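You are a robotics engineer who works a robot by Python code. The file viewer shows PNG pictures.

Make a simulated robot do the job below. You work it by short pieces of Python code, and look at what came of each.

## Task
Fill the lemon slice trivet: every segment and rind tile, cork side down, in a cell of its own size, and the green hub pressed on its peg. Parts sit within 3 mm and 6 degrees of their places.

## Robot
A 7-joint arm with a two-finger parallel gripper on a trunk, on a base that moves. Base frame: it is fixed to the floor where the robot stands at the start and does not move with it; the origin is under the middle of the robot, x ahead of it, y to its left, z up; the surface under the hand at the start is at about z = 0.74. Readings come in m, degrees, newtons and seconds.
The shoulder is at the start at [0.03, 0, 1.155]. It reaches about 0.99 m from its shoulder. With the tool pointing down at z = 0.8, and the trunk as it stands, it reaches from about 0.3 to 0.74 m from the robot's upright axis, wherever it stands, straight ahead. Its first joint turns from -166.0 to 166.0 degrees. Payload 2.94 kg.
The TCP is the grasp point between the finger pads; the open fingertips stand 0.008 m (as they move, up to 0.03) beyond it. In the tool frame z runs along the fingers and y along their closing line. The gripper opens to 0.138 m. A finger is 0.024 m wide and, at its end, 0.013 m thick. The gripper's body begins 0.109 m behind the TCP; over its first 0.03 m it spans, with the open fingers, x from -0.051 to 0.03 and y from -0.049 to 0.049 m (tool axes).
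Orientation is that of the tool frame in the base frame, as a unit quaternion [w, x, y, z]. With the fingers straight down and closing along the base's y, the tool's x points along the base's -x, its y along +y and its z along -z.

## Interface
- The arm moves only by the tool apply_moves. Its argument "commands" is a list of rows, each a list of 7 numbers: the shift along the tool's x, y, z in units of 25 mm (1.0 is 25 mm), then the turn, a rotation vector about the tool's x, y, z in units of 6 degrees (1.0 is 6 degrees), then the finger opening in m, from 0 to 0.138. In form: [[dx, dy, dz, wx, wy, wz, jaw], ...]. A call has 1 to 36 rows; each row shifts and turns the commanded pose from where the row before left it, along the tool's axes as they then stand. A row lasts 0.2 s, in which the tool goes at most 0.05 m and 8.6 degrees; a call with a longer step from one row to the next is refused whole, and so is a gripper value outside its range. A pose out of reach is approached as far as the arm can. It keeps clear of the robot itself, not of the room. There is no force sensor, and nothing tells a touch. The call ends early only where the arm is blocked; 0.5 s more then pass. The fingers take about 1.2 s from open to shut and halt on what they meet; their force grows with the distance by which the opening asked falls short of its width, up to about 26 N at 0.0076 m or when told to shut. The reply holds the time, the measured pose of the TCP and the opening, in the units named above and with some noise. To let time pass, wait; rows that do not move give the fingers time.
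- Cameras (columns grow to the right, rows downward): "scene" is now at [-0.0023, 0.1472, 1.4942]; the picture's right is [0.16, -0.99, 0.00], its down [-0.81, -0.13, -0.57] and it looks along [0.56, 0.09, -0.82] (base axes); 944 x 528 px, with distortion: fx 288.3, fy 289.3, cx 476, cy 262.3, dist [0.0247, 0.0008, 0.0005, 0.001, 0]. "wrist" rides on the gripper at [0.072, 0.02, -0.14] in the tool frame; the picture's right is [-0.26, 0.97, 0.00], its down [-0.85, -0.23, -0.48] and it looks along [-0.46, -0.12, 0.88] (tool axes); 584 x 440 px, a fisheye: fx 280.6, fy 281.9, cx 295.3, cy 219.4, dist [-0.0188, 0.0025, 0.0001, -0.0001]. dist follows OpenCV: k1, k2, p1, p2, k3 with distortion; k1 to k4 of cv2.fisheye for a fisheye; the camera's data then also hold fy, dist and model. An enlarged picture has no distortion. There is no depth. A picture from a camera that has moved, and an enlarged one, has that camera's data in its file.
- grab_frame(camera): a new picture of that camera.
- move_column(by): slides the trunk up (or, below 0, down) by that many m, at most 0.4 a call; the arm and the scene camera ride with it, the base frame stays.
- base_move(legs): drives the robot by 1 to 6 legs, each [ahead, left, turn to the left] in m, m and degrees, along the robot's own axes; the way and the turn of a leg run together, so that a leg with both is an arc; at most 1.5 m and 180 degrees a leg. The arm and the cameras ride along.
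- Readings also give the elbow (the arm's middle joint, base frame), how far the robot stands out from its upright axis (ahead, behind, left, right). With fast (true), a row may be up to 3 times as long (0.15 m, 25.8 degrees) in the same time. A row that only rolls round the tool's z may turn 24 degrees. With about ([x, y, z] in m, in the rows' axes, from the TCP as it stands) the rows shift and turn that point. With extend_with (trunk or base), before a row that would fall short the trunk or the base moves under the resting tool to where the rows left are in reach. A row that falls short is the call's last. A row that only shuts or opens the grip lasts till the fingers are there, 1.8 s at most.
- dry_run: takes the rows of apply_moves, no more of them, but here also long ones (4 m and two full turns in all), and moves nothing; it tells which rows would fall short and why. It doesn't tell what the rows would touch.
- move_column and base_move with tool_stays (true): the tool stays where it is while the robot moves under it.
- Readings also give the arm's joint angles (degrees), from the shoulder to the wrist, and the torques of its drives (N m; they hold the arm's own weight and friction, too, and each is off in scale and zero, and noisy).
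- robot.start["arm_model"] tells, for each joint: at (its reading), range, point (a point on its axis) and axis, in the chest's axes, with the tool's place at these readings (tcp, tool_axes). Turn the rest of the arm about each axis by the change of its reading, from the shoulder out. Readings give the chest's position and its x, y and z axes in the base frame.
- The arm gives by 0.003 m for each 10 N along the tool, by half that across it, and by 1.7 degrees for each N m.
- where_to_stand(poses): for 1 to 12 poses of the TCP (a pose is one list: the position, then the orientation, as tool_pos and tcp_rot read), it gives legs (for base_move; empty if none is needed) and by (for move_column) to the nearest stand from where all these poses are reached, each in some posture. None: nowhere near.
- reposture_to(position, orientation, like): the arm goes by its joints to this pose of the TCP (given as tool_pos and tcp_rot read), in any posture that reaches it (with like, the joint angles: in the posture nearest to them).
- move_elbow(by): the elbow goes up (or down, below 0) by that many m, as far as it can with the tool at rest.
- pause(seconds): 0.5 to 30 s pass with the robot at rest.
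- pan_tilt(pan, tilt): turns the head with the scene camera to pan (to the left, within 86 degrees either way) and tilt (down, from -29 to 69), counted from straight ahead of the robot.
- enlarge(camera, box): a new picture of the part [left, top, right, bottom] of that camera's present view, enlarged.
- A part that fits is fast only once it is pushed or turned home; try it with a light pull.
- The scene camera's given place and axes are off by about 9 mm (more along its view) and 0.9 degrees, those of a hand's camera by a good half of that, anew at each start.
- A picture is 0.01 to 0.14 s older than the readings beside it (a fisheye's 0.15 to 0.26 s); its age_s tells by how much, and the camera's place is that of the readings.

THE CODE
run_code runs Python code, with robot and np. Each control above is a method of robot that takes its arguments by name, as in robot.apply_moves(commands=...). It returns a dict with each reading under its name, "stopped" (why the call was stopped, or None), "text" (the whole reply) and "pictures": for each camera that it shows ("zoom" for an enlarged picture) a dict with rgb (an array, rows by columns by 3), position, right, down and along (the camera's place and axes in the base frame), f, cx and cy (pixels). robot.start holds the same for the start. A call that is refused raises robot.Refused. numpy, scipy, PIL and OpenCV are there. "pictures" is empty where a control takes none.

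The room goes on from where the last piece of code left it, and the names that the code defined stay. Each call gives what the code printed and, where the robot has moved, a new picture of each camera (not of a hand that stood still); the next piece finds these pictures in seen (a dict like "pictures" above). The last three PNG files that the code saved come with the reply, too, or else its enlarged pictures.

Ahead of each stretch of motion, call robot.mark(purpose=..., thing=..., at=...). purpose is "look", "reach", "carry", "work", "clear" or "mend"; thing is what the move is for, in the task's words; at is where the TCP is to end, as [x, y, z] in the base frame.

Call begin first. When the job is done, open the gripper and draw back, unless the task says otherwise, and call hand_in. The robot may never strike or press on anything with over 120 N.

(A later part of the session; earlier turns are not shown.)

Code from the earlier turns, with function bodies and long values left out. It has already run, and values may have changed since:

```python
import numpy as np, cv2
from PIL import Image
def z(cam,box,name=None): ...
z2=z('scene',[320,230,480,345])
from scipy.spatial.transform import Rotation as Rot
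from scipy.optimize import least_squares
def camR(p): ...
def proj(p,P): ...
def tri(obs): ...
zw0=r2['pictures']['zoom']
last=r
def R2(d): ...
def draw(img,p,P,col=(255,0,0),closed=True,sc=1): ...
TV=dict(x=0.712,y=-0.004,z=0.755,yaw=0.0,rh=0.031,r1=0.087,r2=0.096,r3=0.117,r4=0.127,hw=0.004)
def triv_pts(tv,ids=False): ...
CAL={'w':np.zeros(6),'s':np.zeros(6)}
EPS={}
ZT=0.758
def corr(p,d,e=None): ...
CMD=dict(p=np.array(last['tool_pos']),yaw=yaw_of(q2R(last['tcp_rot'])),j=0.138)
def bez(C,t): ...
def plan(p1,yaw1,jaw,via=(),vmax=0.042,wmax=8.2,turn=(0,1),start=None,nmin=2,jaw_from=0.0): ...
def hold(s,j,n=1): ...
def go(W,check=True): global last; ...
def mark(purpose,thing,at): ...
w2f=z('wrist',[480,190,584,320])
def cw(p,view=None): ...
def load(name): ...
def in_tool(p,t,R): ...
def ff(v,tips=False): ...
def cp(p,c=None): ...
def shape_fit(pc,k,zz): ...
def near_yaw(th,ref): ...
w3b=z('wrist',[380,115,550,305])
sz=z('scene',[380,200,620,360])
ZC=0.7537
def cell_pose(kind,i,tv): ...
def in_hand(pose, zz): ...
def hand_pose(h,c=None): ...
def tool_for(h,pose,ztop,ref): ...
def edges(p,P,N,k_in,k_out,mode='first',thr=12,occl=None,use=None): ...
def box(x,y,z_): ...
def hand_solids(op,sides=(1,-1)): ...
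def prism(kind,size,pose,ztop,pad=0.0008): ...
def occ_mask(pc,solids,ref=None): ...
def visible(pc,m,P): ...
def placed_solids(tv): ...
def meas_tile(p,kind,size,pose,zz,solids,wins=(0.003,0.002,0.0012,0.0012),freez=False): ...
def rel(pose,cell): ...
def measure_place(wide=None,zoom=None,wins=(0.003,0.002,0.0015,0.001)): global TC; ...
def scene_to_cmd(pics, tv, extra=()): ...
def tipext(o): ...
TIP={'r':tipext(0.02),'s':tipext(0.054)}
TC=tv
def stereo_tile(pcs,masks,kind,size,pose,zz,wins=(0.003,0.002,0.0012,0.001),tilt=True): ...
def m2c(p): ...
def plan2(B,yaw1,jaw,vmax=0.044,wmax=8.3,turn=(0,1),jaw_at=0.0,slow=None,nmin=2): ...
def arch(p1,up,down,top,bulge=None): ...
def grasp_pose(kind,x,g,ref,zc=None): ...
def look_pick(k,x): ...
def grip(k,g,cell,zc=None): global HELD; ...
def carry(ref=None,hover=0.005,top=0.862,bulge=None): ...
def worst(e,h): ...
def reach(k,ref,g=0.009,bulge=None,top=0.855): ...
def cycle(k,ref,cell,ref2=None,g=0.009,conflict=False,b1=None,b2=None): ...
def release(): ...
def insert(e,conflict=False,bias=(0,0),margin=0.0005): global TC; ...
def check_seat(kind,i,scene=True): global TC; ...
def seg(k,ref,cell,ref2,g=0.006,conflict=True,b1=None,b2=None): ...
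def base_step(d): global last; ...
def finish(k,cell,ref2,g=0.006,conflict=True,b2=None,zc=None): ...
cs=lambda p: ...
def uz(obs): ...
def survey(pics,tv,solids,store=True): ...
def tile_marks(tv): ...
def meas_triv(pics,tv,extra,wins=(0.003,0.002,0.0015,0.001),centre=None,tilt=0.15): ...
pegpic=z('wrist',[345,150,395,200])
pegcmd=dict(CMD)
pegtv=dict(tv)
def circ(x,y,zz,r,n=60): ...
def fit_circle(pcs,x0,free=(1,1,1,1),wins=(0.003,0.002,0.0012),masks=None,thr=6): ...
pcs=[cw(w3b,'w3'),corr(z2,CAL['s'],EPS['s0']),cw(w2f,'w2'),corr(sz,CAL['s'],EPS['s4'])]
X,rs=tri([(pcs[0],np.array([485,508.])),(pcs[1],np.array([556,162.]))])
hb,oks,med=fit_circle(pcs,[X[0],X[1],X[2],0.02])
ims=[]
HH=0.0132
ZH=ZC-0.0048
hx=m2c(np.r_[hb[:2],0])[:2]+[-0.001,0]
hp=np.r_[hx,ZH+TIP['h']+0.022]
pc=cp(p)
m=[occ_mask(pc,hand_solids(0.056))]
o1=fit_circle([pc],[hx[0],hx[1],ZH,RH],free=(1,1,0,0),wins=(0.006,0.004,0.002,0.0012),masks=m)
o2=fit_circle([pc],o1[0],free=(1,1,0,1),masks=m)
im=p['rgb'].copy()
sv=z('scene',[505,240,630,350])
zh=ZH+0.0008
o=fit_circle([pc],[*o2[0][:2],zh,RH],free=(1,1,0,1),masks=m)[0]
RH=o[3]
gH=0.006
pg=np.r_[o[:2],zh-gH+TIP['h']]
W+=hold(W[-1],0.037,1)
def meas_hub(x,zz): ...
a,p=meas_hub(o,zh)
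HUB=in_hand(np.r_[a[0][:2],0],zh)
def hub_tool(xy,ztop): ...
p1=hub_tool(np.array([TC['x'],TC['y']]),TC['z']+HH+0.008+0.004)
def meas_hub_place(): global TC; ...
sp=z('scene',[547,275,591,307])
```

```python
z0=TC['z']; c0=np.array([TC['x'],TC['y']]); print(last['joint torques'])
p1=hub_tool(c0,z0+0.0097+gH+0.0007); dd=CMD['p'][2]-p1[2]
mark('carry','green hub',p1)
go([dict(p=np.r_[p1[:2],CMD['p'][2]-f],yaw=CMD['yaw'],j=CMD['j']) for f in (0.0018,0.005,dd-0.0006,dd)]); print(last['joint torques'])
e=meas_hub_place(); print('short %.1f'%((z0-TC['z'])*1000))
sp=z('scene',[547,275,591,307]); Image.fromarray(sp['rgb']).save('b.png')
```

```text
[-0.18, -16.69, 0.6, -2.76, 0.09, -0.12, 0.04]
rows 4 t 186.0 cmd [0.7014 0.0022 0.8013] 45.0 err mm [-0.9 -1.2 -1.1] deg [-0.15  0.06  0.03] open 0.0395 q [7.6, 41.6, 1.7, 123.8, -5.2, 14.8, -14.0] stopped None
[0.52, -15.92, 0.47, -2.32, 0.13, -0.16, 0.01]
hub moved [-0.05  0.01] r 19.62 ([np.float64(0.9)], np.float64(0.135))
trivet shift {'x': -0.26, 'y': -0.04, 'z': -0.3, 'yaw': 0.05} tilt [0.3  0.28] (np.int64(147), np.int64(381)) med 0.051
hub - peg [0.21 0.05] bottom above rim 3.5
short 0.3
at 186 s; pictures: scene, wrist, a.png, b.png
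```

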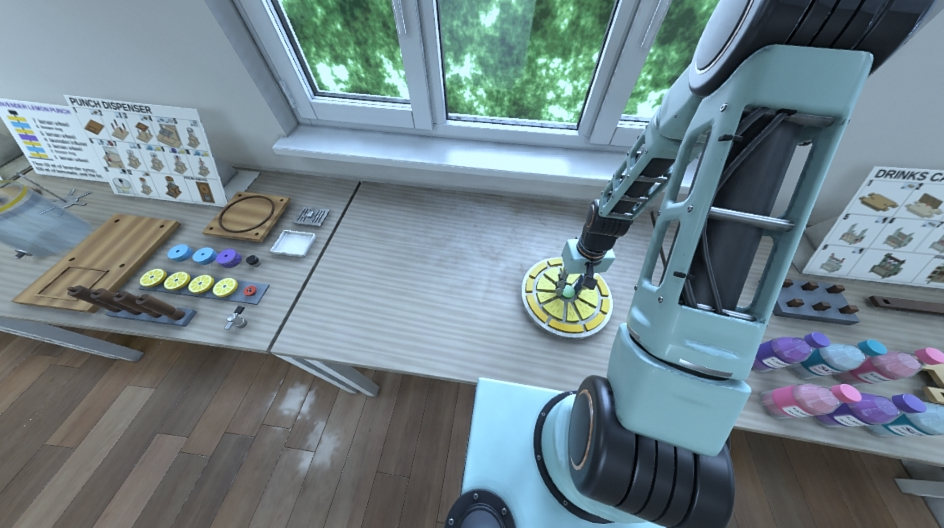

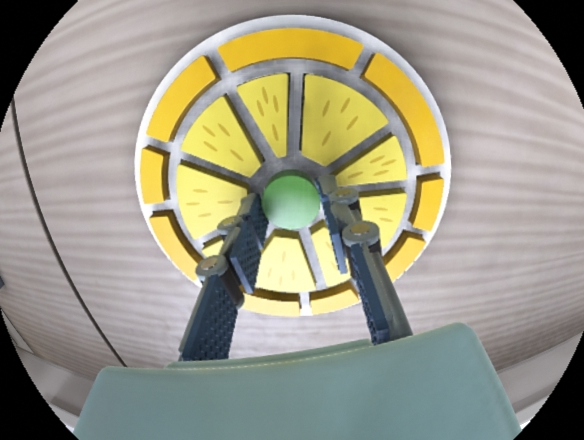

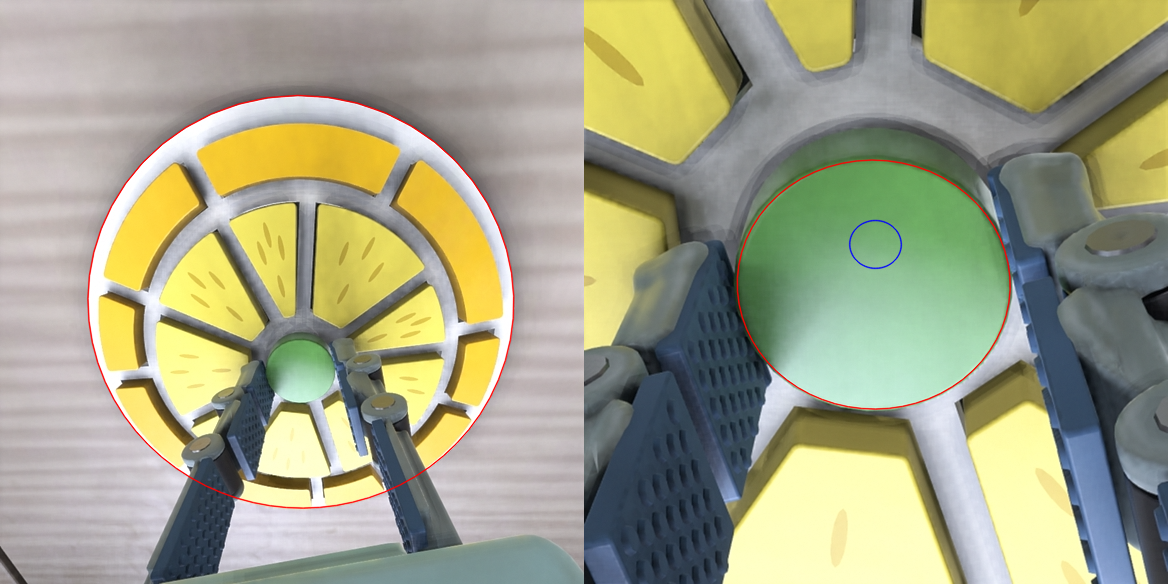

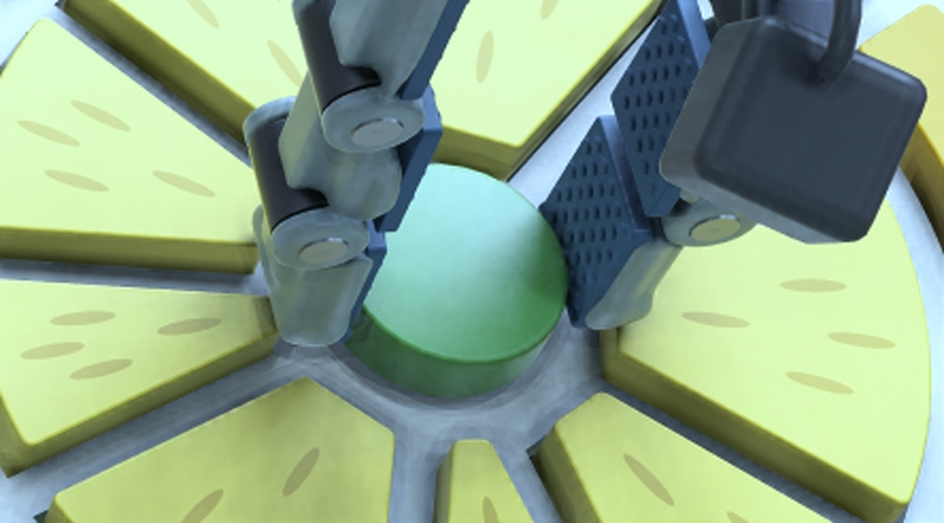

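```python
def hub_height(tag=''):
    # hub top above the rim, from the scene camera's slanted view, taking the hub as centred on the peg
    sw=z('scene',[510,245,625,345]); sp=z('scene',[547,275,591,307]); sw['cam']=sp['cam']='scene'
    return sw,sp
mark('work','green hub',CMD['p']+[0,0,-0.003])
go(hold(CMD,0.0445,1),check=False)
pose,zt=hand_pose(HUB); a,p=meas_hub(pose,zt); print('after release, apparent shift',((a[0][:2]-pose[:2])*1000).round(2),'r %.2f'%(a[0][3]*1000))
spA=z('scene',[547,275,591,307])
W=[dict(p=CMD['p']+[0,0,f],yaw=CMD['yaw'],j=0.0445) for f in (0.005,0.0085)]; W+=hold(W[-1],0.0,1); go(W)
swB,spB=hub_height(); wB=z('wrist',[232,145,352,265])
Image.fromarray(np.vstack([spA['rgb'],spB['rgb']])).save('b.png'); Image.fromarray(np.hstack([p['rgb'],wB['rgb']])).save('a.png'); print(last['joint torques'])
```

```text
rows 1 t 186.6 cmd [0.7014 0.0022 0.8013] 45.0 err mm [-1.  -1.3 -1.2] deg [-0.15  0.06  0.03] open 0.0442 q [7.6, 41.6, 1.7, 123.8, -5.2, 14.8, -14.0] stopped None
after release, apparent shift [-0.84 -0.44] r 19.32
rows 3 t 188.0 cmd [0.7014 0.0022 0.8098] 45.0 err mm [-2.2 -1.  -0.3] deg [-0.15  0.06  0.03] open 0.0 q [7.8, 40.2, 1.9, 124.1, -5.1, 15.9, -14.0] stopped None
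[0.02, -16.13, 0.53, -3.03, 0.12, -0.04, -0.02]
at 188 s; pictures: scene, wrist, b.png, a.png
```

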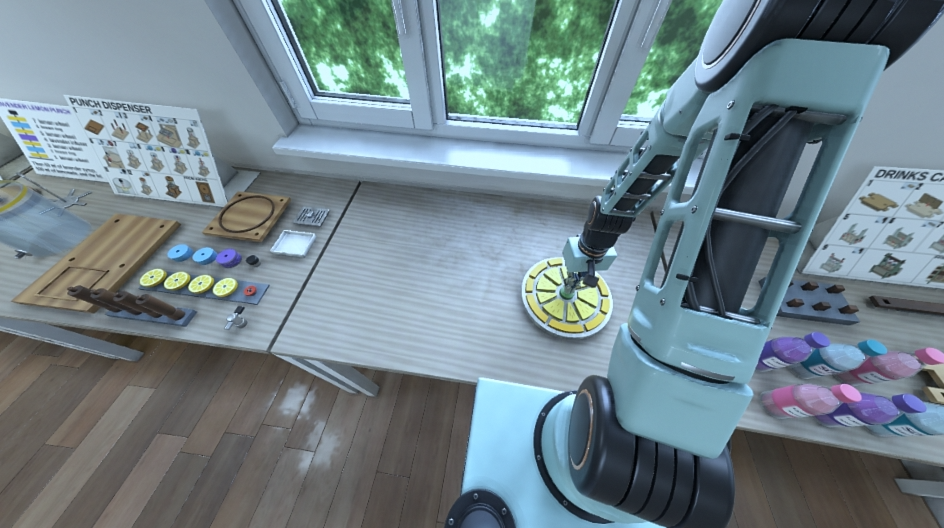

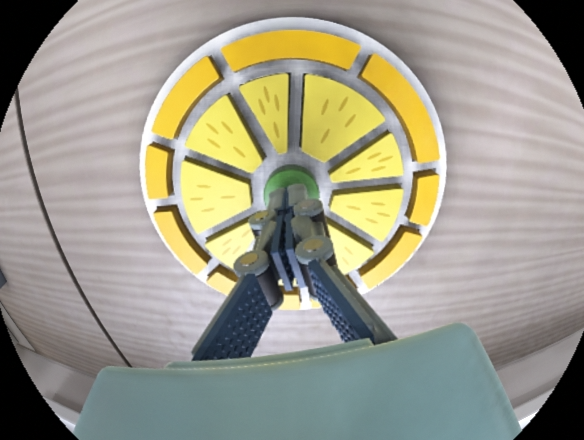

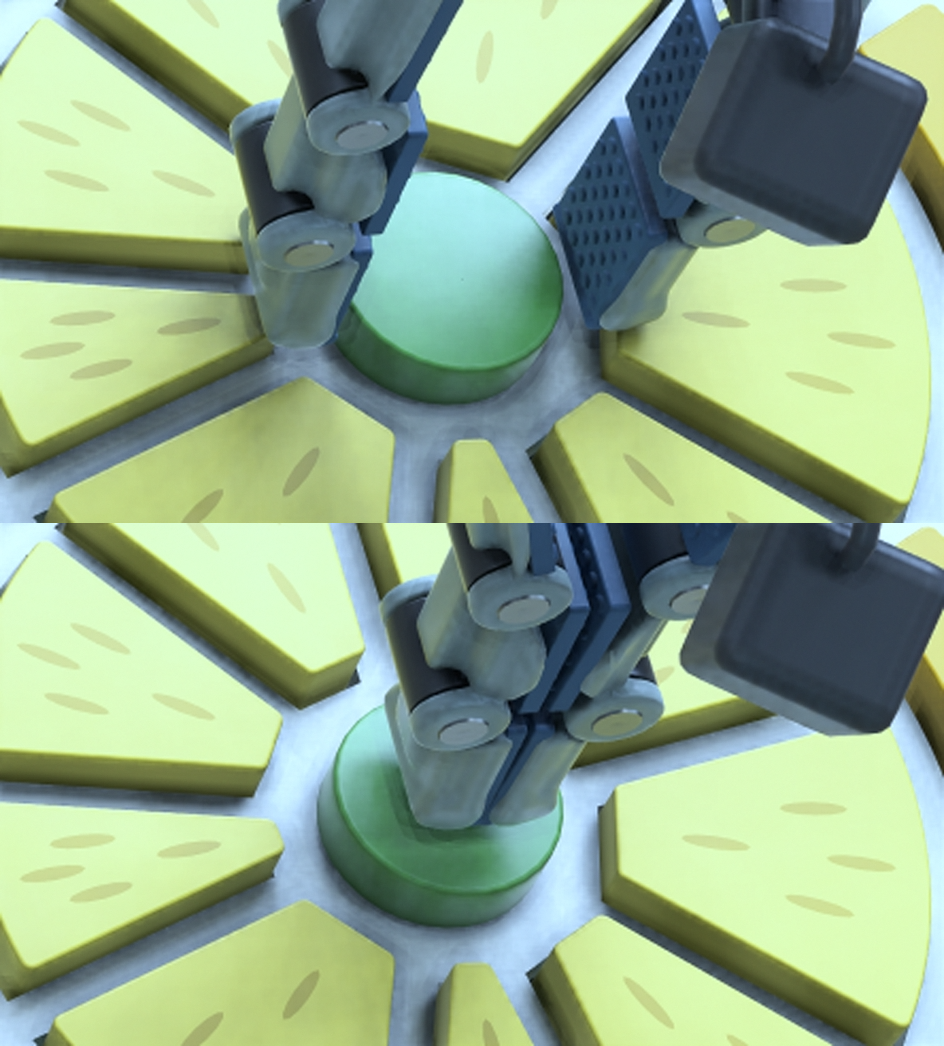

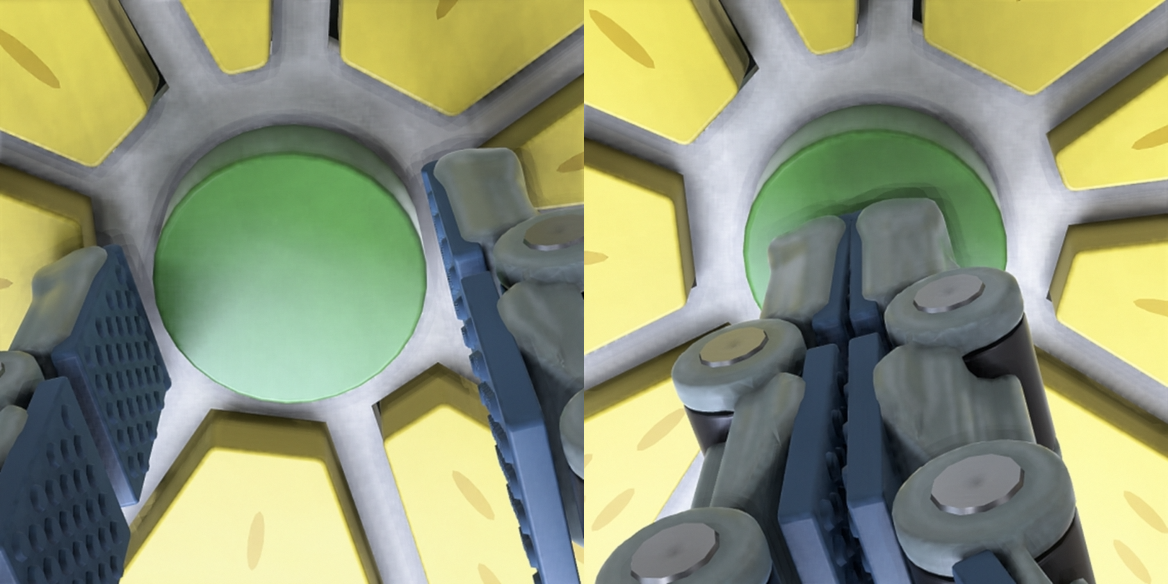

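```python
TC['z']=z0; home=z0+HH+tipext(0.0); print(home)
mark('work','green hub',[c0[0],c0[1],home])
xy=CMD['p'][:2].copy()
W=[dict(p=np.r_[xy,zz],yaw=CMD['yaw'],j=0.0) for zz in (home+0.004,home,home-0.003,home-0.006,home-0.008,home-0.008)]
try: go(W)
except RuntimeError as ex: print('STOP',ex)
print(last['joint torques'],last['tool_pos'])
swC,spC=hub_height(); wC=z('wrist',[232,145,352,265])
Image.fromarray(np.vstack([spB['rgb'],spC['rgb']])).save('b.png'); Image.fromarray(np.hstack([wB['rgb'],wC['rgb']])).save('a.png')
```

```text
0.8007033667433698
rows 6 t 189.3 cmd [0.7014 0.0022 0.7927] 45.0 err mm [-1.5 -1.2  6.2] deg [-0.21 -0.09  0.18] open 0.0 q [7.6, 42.0, 1.6, 123.7, -5.2, 14.5, -13.9] stopped None
[0.39, -10.14, 0.64, -1.73, 0.18, -0.6, 0.0] [0.6999, 0.001, 0.7989]
at 189 s; pictures: scene, wrist, b.png, a.png
```

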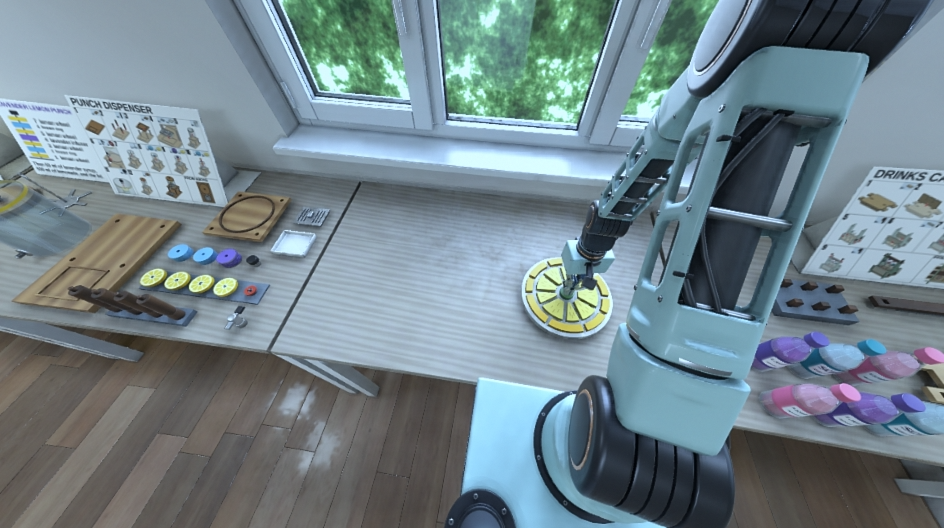

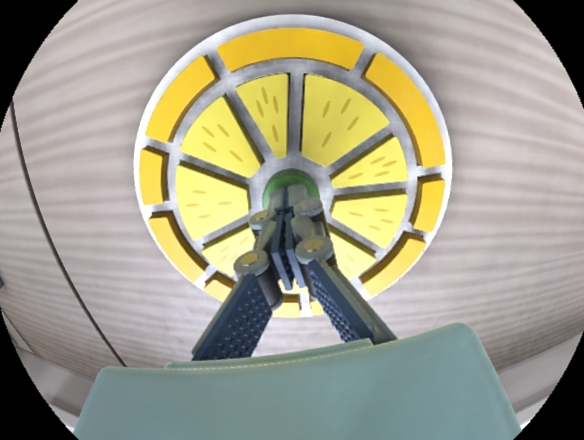

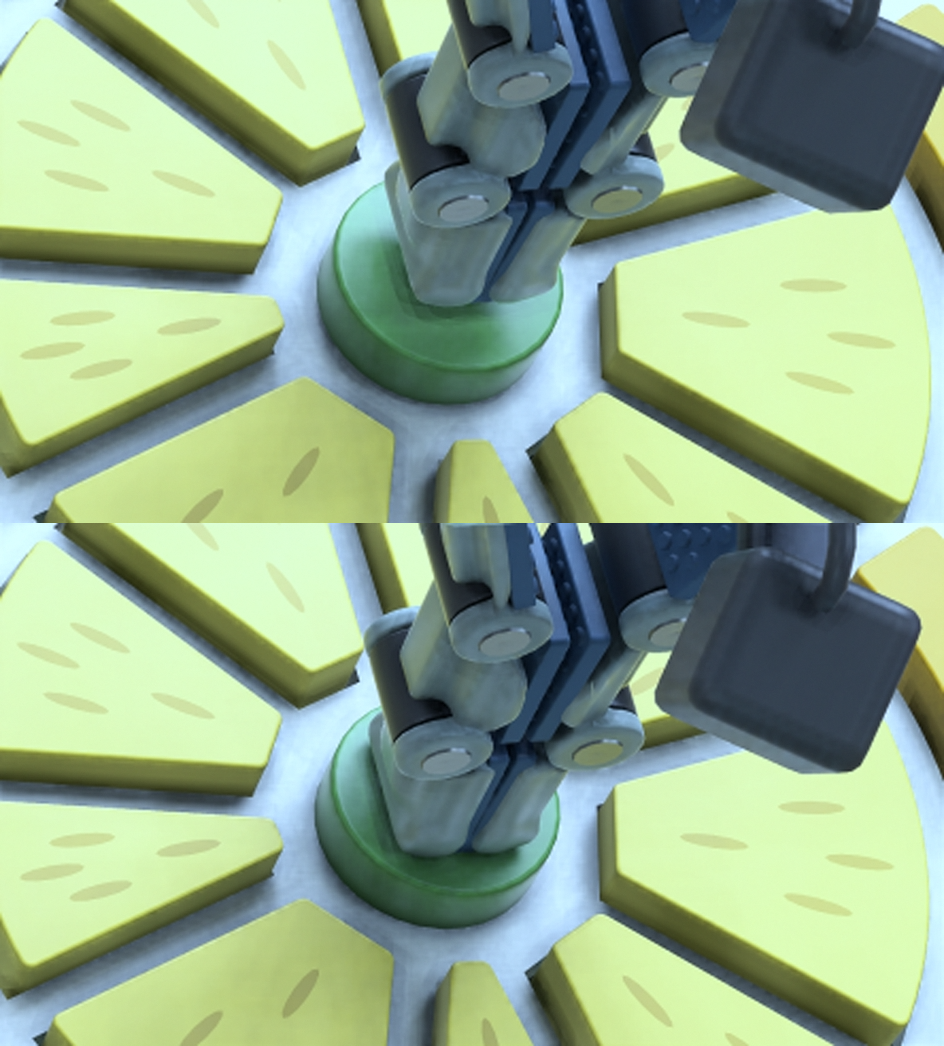

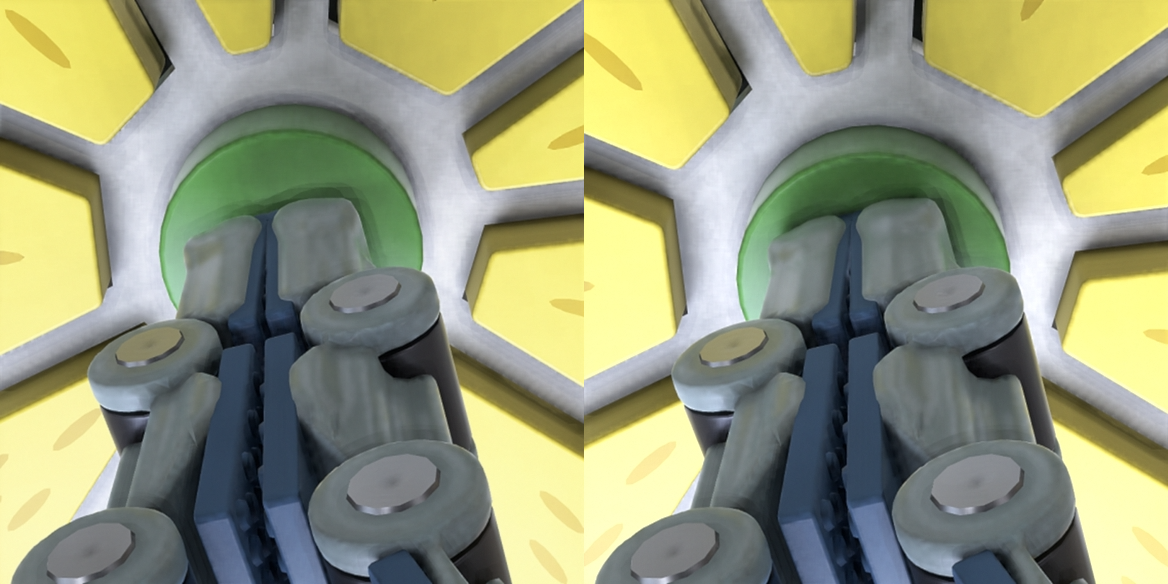

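```python
def hub_stereo(sw,sp,wpic,zguess):
    op=last['opening']; pics=[z('wrist',[125,10,455,340]),z('wrist',[130,20,310,200]),z('wrist',[275,20,455,200])]
    hs=hand_solids(max(op,0.0)); hubsolid=[np.vstack([circ(TC['x'],TC['y'],zguess+HH,0.021)[0],circ(TC['x'],TC['y'],zguess,0.021)[0]])]
    tv,tl,n,med,D=meas_triv(pics,{**TC,'z':zguess},hs+hubsolid,wins=(0.004,0.003,0.002,0.0012)); print('hand z err %.1f'%((z0-tv['z'])*1000),tl.round(2),round(med,3))
    # scene camera onto the trivet, by rim and tile tops
    base=[corr(p,CAL['s']) for p in (sw,sp)]; cc=np.array([tv['x'],tv['y'],tv['z']]); P,N=triv_pts(tv); P2,N2=tile_marks(tv); d=np.r_[0,0,(tv['z']-TV['z'])*1000,0,0,0]
    def mv(p,d):
        R=Rot.from_rotvec(d[3:],degrees=True).as_matrix(); return in_tool(p,cc+R@(p['position']-cc)+d[:3]*1e-3,R@camR(p))
    for w in (0.005,0.004,0.003,0.002,0.0015,0.001):
        DD=[]
        for p in base:
            pc=mv(p,d); DD.append((p,P,edges(pc,P,N,w,w,mode='white',use=visible(pc,occ_mask(pc,hs+placed_solids(tv)),P),occl=lambda c:min(c[0],c[1])-c[2]>30)))
            DD.append((p,P2,edges(pc,P2,N2,min(w,0.003),min(w,0.003),use=visible(pc,occ_mask(pc,hs),P2),thr=8)))
        f=lambda v:np.concatenate([((proj(mv(p,v),Q[ok])-e[ok])*n[ok]).sum(1)/sc[ok]*1000 for p,Q,(e,n,ok,sc) in DD]+[(v[:3]-d[:3])*0.05,v[3:]*1.0])
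        so=least_squares(f,d,loss='cauchy',f_scale=0.3 if w<0.0025 else 1.5); d=so.x
    ps=mv(base[1],d); pw=cp(wpic); print('scene fit',d.round(2),np.median(np.abs(so.fun)).round(3))
    x,oks,med=fit_circle([pw,ps],[tv['x'],tv['y'],tv['z']+HH,0.0196],masks=[occ_mask(q,hs) for q in (pw,ps)],wins=(0.0015,0.0012,0.001),thr=5)
    print('hub off centre',((x[:2]-cc[:2])*1000).round(2),'top above rim %.2f'%((x[2]-tv['z'])*1000),'r %.2f'%(x[3]*1000),oks,med)
    im=cv2.resize(sp['rgb'],None,fx=2,fy=2,interpolation=cv2.INTER_CUBIC); draw(im,ps,circ(tv['x'],tv['y'],tv['z'],0.02)[0],(0,0,255),sc=2); draw(im,ps,circ(tv['x'],tv['y'],tv['z']+HH,0.0196)[0],sc=2)
    Image.fromarray(im[250:900,500:1300]).save('b.png'); return tv,ps,x
for (kd,i) in (('s',7),): pass
tvC,psC,xC=hub_stereo(swC,spC,wC,z0-0.007)
```

```text
hand z err 7.3 [0.07 0.19] 0.055
scene fit [-1.53  2.28 -3.71  0.03  0.14 -0.33] 0.123
hub off centre [ 0.03 -0.09] top above rim 15.41 r 19.84 [np.float64(0.32), np.float64(0.4)] 0.182
at 189 s; pictures: b.png
```

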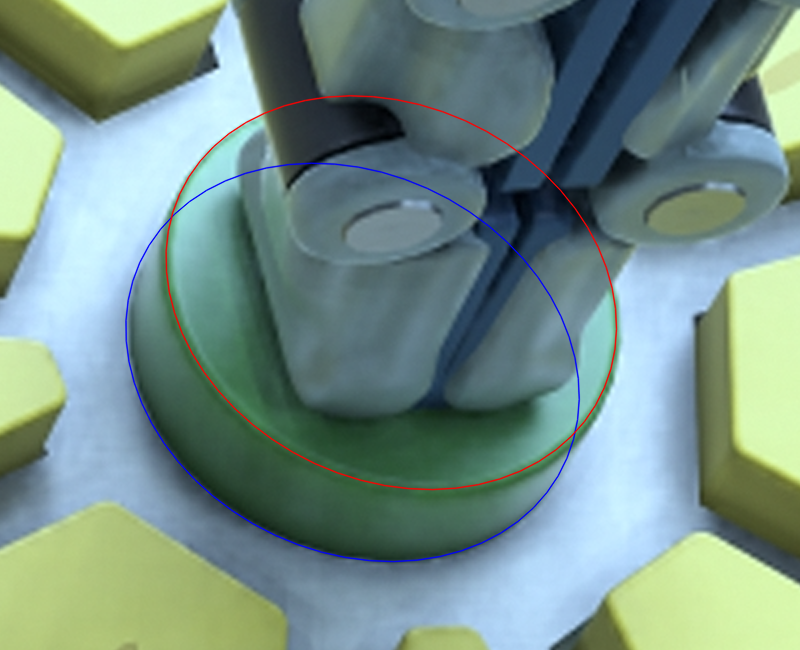

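```python
def hubshift(a,b):
    # shift of the hub's near edge between two scene zooms, less that of the tiles
    def sh(box):
        x0,y0,x1,y1=box; A=a['rgb'][y0:y1,x0:x1].astype(np.float32); B=b['rgb'][y0:y1,x0:x1].astype(np.float32)
        A=A[...,1]-A[...,2]*0.8-A[...,0]*0.2; B=B[...,1]-B[...,2]*0.8-B[...,0]*0.2
        return cv2.findTransformECC(A,B,np.eye(2,3,dtype=np.float32),cv2.MOTION_TRANSLATION)[1][:,2]
    return (sh((360,345,530,420))-sh((40,390,390,515))).round(2)
print('first press moved it by px',hubshift(spB,spC),'(1 mm down is about [-1.7, 3.0])')
try: go([dict(p=np.r_[xy,zz],yaw=CMD['yaw'],j=0.0) for zz in (home-0.0105,home-0.0115,home-0.0115)])
except RuntimeError as ex: print('STOP',ex)
print(last['joint torques']); spD=z('scene',[547,275,591,307]); print('second press',hubshift(spC,spD))
Image.fromarray(np.vstack([spC['rgb'],spD['rgb']])).save('b.png')
```

```text
first press moved it by px [0.25 1.68] (1 mm down is about [-1.7, 3.0])
rows 3 t 190.0 cmd [0.7014 0.0022 0.7892] 45.0 err mm [-1.5 -1.2  9.5] deg [-0.06 -0.15  0.18] open 0.0 q [7.5, 42.1, 1.6, 123.6, -5.2, 14.5, -13.9] stopped None
[-0.14, -4.85, 0.5, -1.17, 0.08, -1.15, -0.02]
second press [0.09 0.02]
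at 190 s; pictures: scene, wrist, b.png
```

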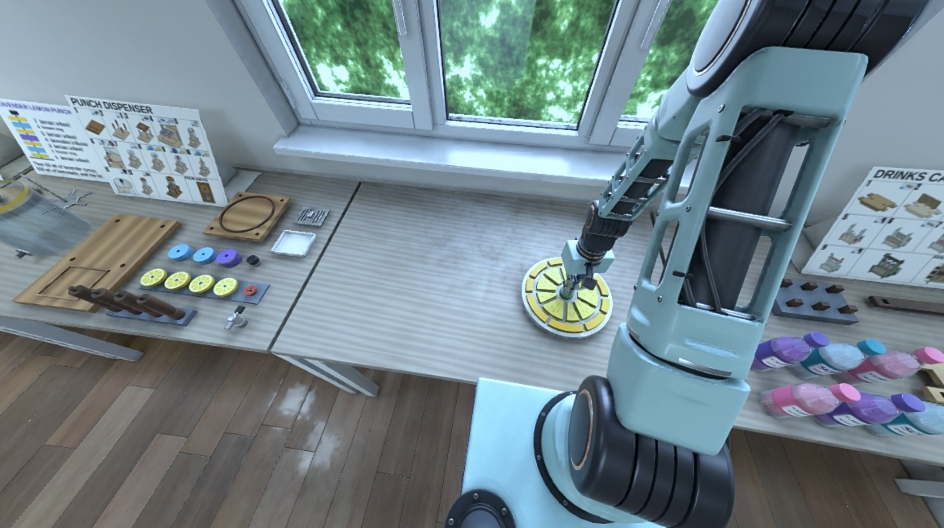

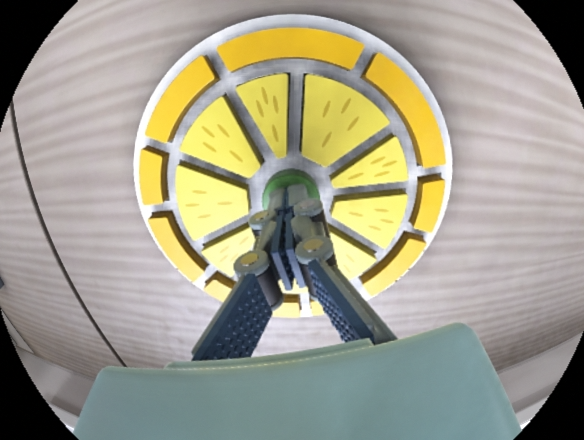

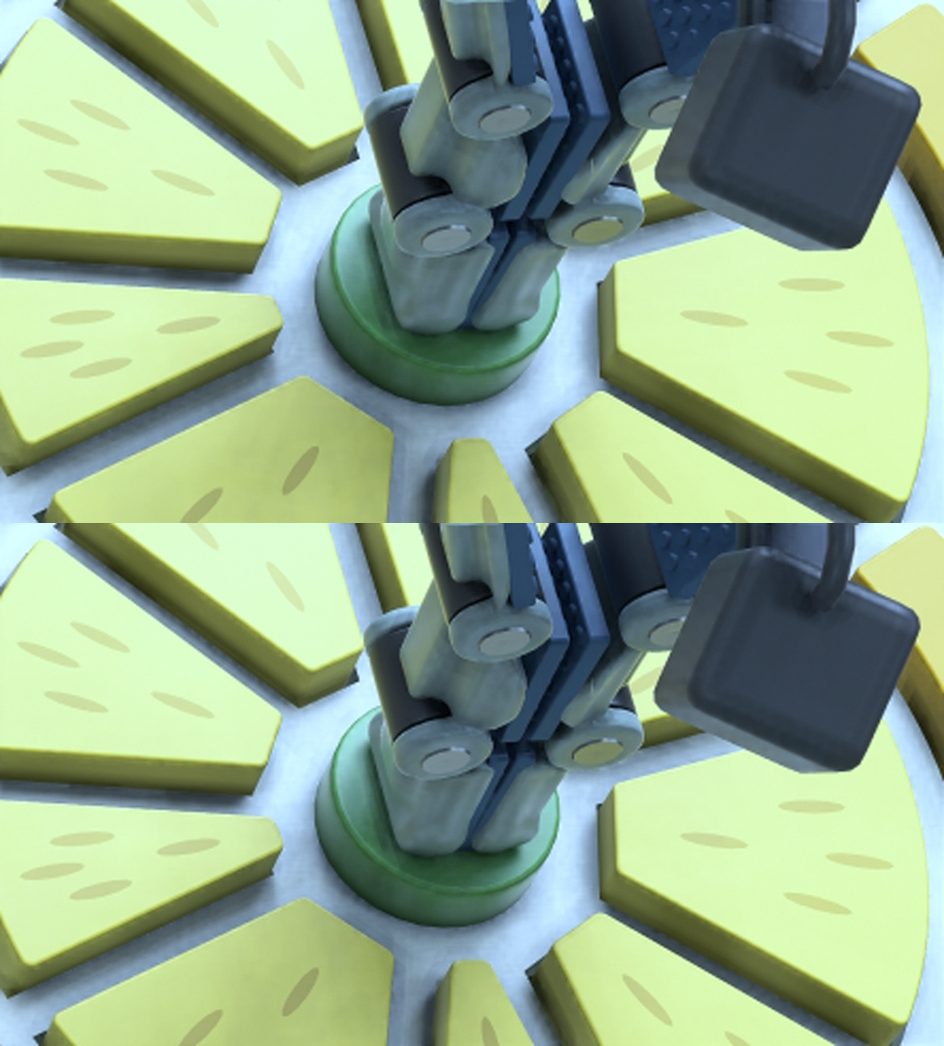

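```python
zg=z0+0.0097+0.0005+tipext(0.046); xyg=hub_tool(c0,0)[:2]; mark('work','green hub',np.r_[xyg,zg]); Y=CMD['yaw']
W=[dict(p=np.r_[xy,home-0.002],yaw=Y,j=0.0),dict(p=np.r_[xy,home+0.0055],yaw=Y,j=0.0)]; W+=hold(W[-1],0.046,1)
W+=[dict(p=np.r_[xyg,zg+0.001],yaw=Y,j=0.046),dict(p=np.r_[xyg,zg],yaw=Y,j=0.046)]; W+=hold(W[-1],0.037,1); go(W)
spE=z('scene',[547,275,591,307]); wE=z('wrist',[232,145,352,265]); tE=last['joint torques']; print(tE,'hub vs pressed',hubshift(spD,spE))
def handz():
    pics=[z('wrist',[125,10,455,340]),z('wrist',[130,20,310,200]),z('wrist',[275,20,455,200])]
    return meas_triv(pics,{**TC,'z':z0},hand_solids(last['opening'])+[np.vstack([circ(TC['x'],TC['y'],z0+HH,0.021)[0],circ(TC['x'],TC['y'],z0,0.021)[0]])],wins=(0.003,0.002,0.0012))[0]['z']
zE=handz(); print('hand z err %.1f'%((z0-zE)*1000))
assert last['opening']>0.038
go([dict(p=np.r_[xyg,zg+f],yaw=Y,j=0.037) for f in (0.0012,0.0022,0.0022,0.0022)])
spF=z('scene',[547,275,591,307]); wF=z('wrist',[232,145,352,265]); print(last['joint torques'],'hub shift px',hubshift(spE,spF),'hand rose %.1f of 2.2'%(2.2+(zE-handz())*1000))
Image.fromarray(np.vstack([spE['rgb'],spF['rgb']])).save('b.png'); Image.fromarray(np.hstack([wE['rgb'],wF['rgb']])).save('a.png')
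```

```text
rows 6 t 192.0 cmd [0.7015 0.0022 0.8011] 45.0 err mm [-2.1 -1.6  1.6] deg [-0.3   0.12  0.03] open 0.0372 q [7.6, 41.4, 1.7, 123.8, -5.2, 15.1, -13.9] stopped None
[0.36, -16.02, 0.97, -2.62, 0.2, -0.05, -0.05] hub vs pressed [-0.13 -0.85]
hand z err 1.6
Traceback (most recent call last):
  File "code80", line 10, in <module>
    assert last['opening']>0.038
           ^^^^^^^^^^^^^^^^^^^^^
AssertionError
at 192 s; pictures: scene, wrist, 586_zoom.png, 587_zoom.png, 588_zoom.png
```

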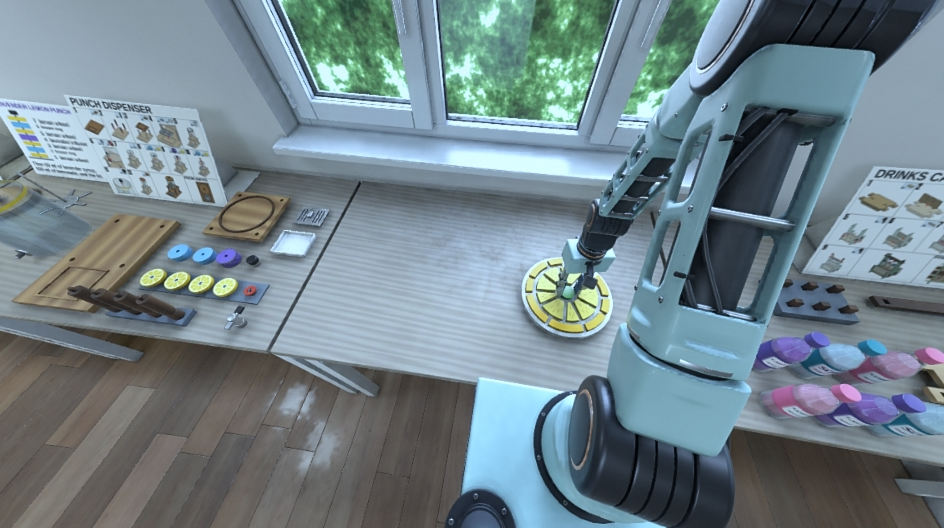

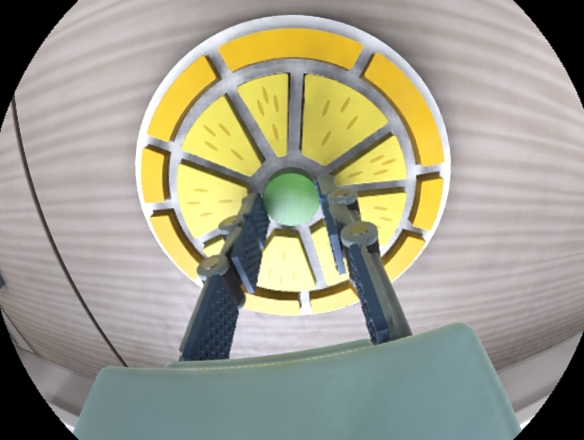

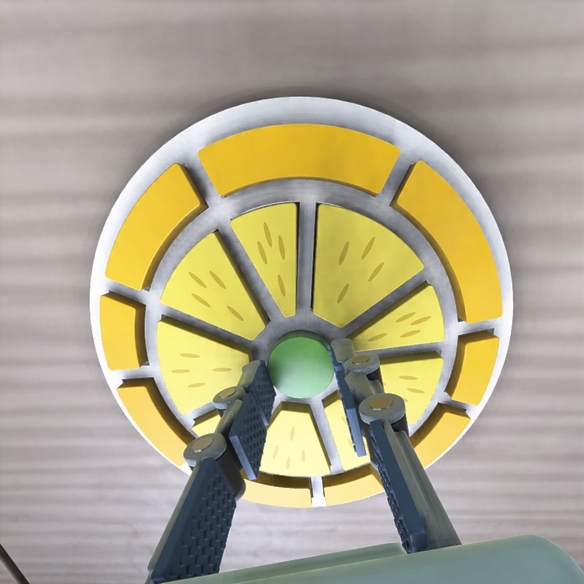

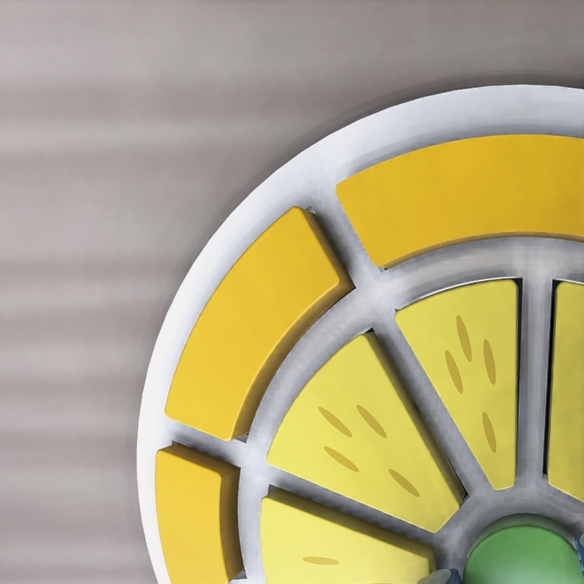

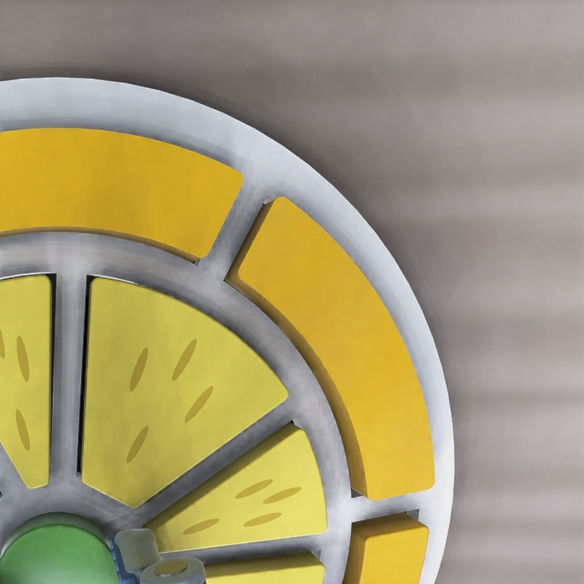

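```python
Image.fromarray(spE['rgb']).save('b.png'); Image.fromarray(wE['rgb']).save('a.png')
```

```text
at 192 s; pictures: b.png, a.png
```

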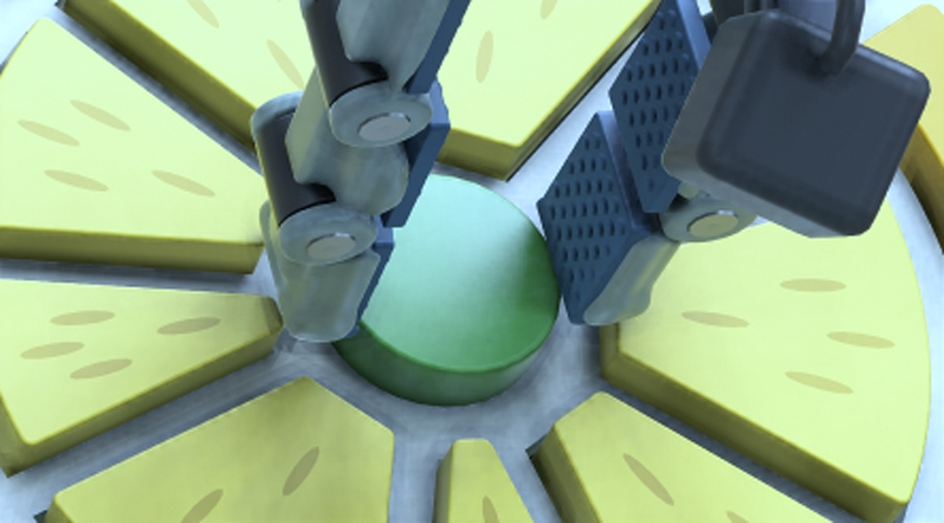

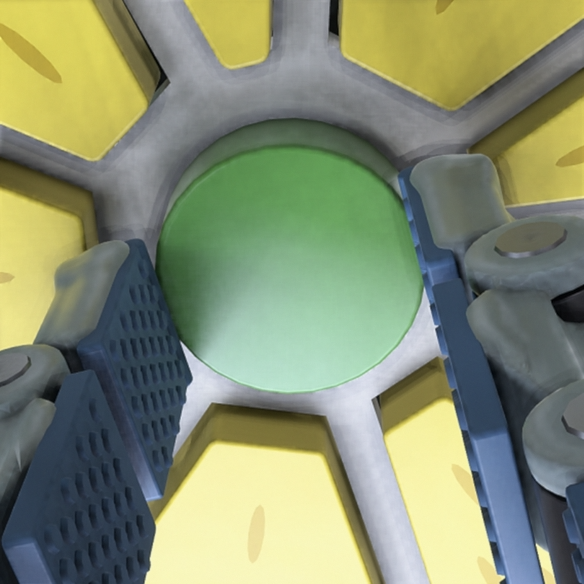

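```python
zg2=zg-0.0023; mark('work','green hub',np.r_[xyg,zg2])
W=hold(CMD,0.045,1)+[dict(p=np.r_[xyg,zg2],yaw=Y,j=0.045)]*2; W+=hold(W[-1],0.037,1); go(W)
spE=z('scene',[547,275,591,307]); wE=z('wrist',[232,145,352,265]); print(last['joint torques'],'hub vs pressed',hubshift(spD,spE))
zE=handz(); print('hand z err %.1f'%((z0-zE)*1000))
Image.fromarray(spE['rgb']).save('b.png'); Image.fromarray(wE['rgb']).save('a.png')
if last['opening']>0.0382:
    go([dict(p=np.r_[xyg,zg2+f],yaw=Y,j=0.037) for f in (0.0012,0.0022,0.0022,0.0022)])
    spF=z('scene',[547,275,591,307]); wF=z('wrist',[232,145,352,265]); print(last['joint torques'],'hub shift px',hubshift(spE,spF),'hand rose %.1f of 2.2'%(2.2+(zE-handz())*1000))
    Image.fromarray(np.vstack([spE['rgb'],spF['rgb']])).save('b.png'); Image.fromarray(np.hstack([wE['rgb'],wF['rgb']])).save('a.png')
```

```text
rows 4 t 193.5 cmd [0.7015 0.0022 0.7988] 45.0 err mm [-1.1 -1.9  1.4] deg [-0.19  0.17  0.03] open 0.0396 q [7.8, 41.7, 1.8, 123.8, -5.2, 14.8, -14.0] stopped None
[-0.49, -14.88, 0.65, -2.85, 0.19, -0.11, 0.03] hub vs pressed [-0.2  -1.02]
hand z err 2.1
rows 4 t 194.4 cmd [0.7015 0.0022 0.801 ] 45.0 err mm [-1.1 -1.9 -0.8] deg [-0.3   0.12  0.03] open 0.0396 q [7.8, 41.7, 1.8, 123.8, -5.2, 14.8, -14.0] stopped None
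[-0.2, -16.39, 0.5, -2.68, 0.12, -0.06, 0.02] hub shift px [-0.12 -0.01] hand rose 0.0 of 2.2
at 194 s; pictures: scene, wrist, b.png, a.png
```

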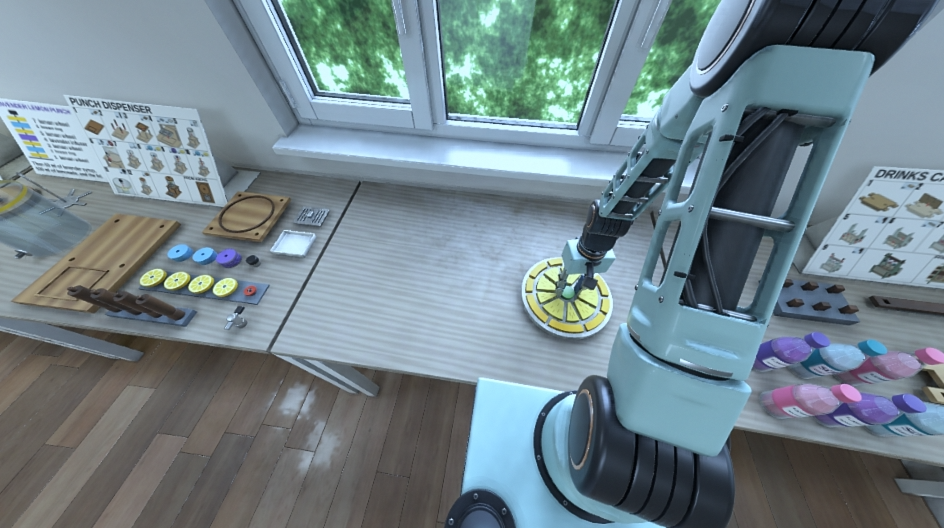

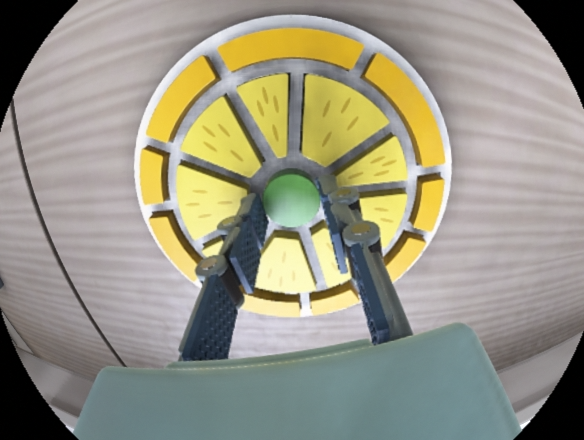

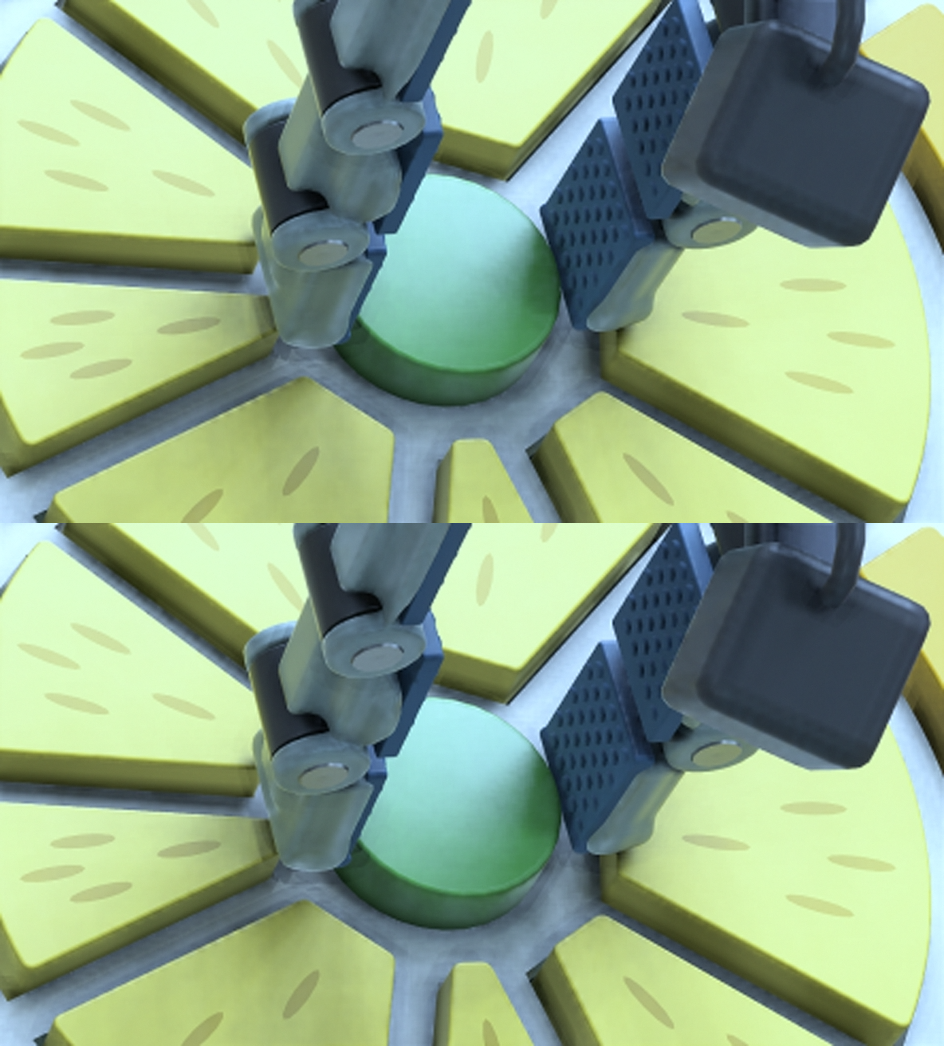

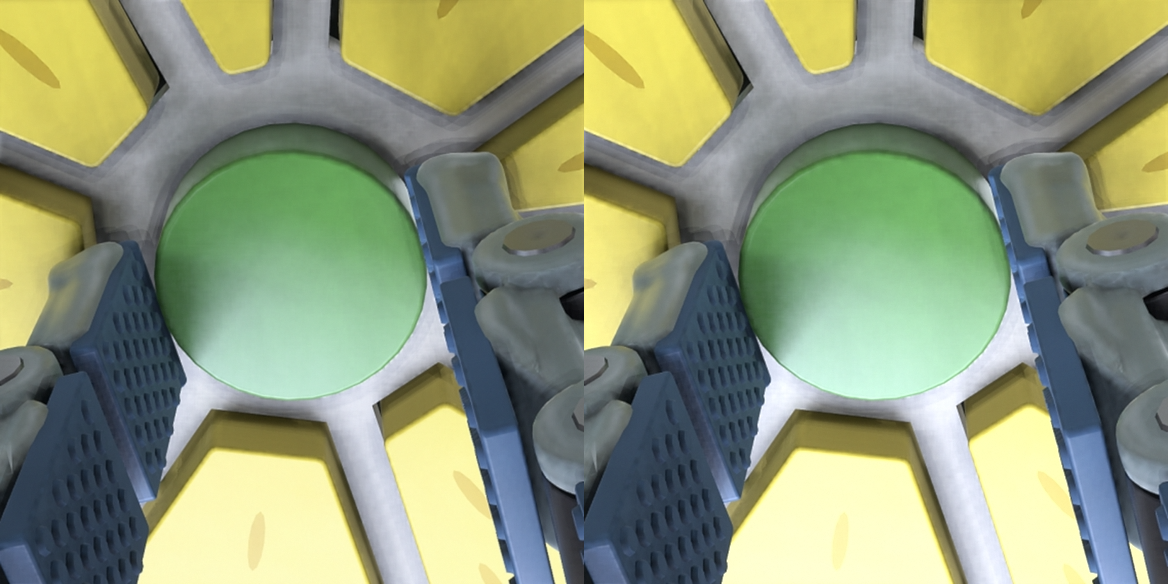

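```python
go([dict(p=np.r_[xyg,zg2+f],yaw=Y,j=0.037) for f in (0.0034,0.0042,0.0042,0.0042)])
spG=z('scene',[547,275,591,307]); wG=z('wrist',[232,145,352,265]); print(last['joint torques'],'hub shift px',hubshift(spE,spG),'hand rose %.1f of 4.2'%(4.2+(zE-handz())*1000))
Image.fromarray(np.vstack([spE['rgb'],spG['rgb']])).save('b.png')
```

```text
rows 4 t 195.3 cmd [0.7015 0.0022 0.803 ] 45.0 err mm [-1.1 -1.8  0.3] deg [-0.19  0.17  0.03] open 0.0357 q [7.9, 41.2, 1.9, 123.9, -5.2, 15.2, -14.1] stopped None
[0.02, -16.33, 0.68, -2.97, 0.11, -0.02, 0.01] hub shift px [-0.6  -0.09] hand rose 2.7 of 4.2
at 195 s; pictures: scene, wrist, b.png
```

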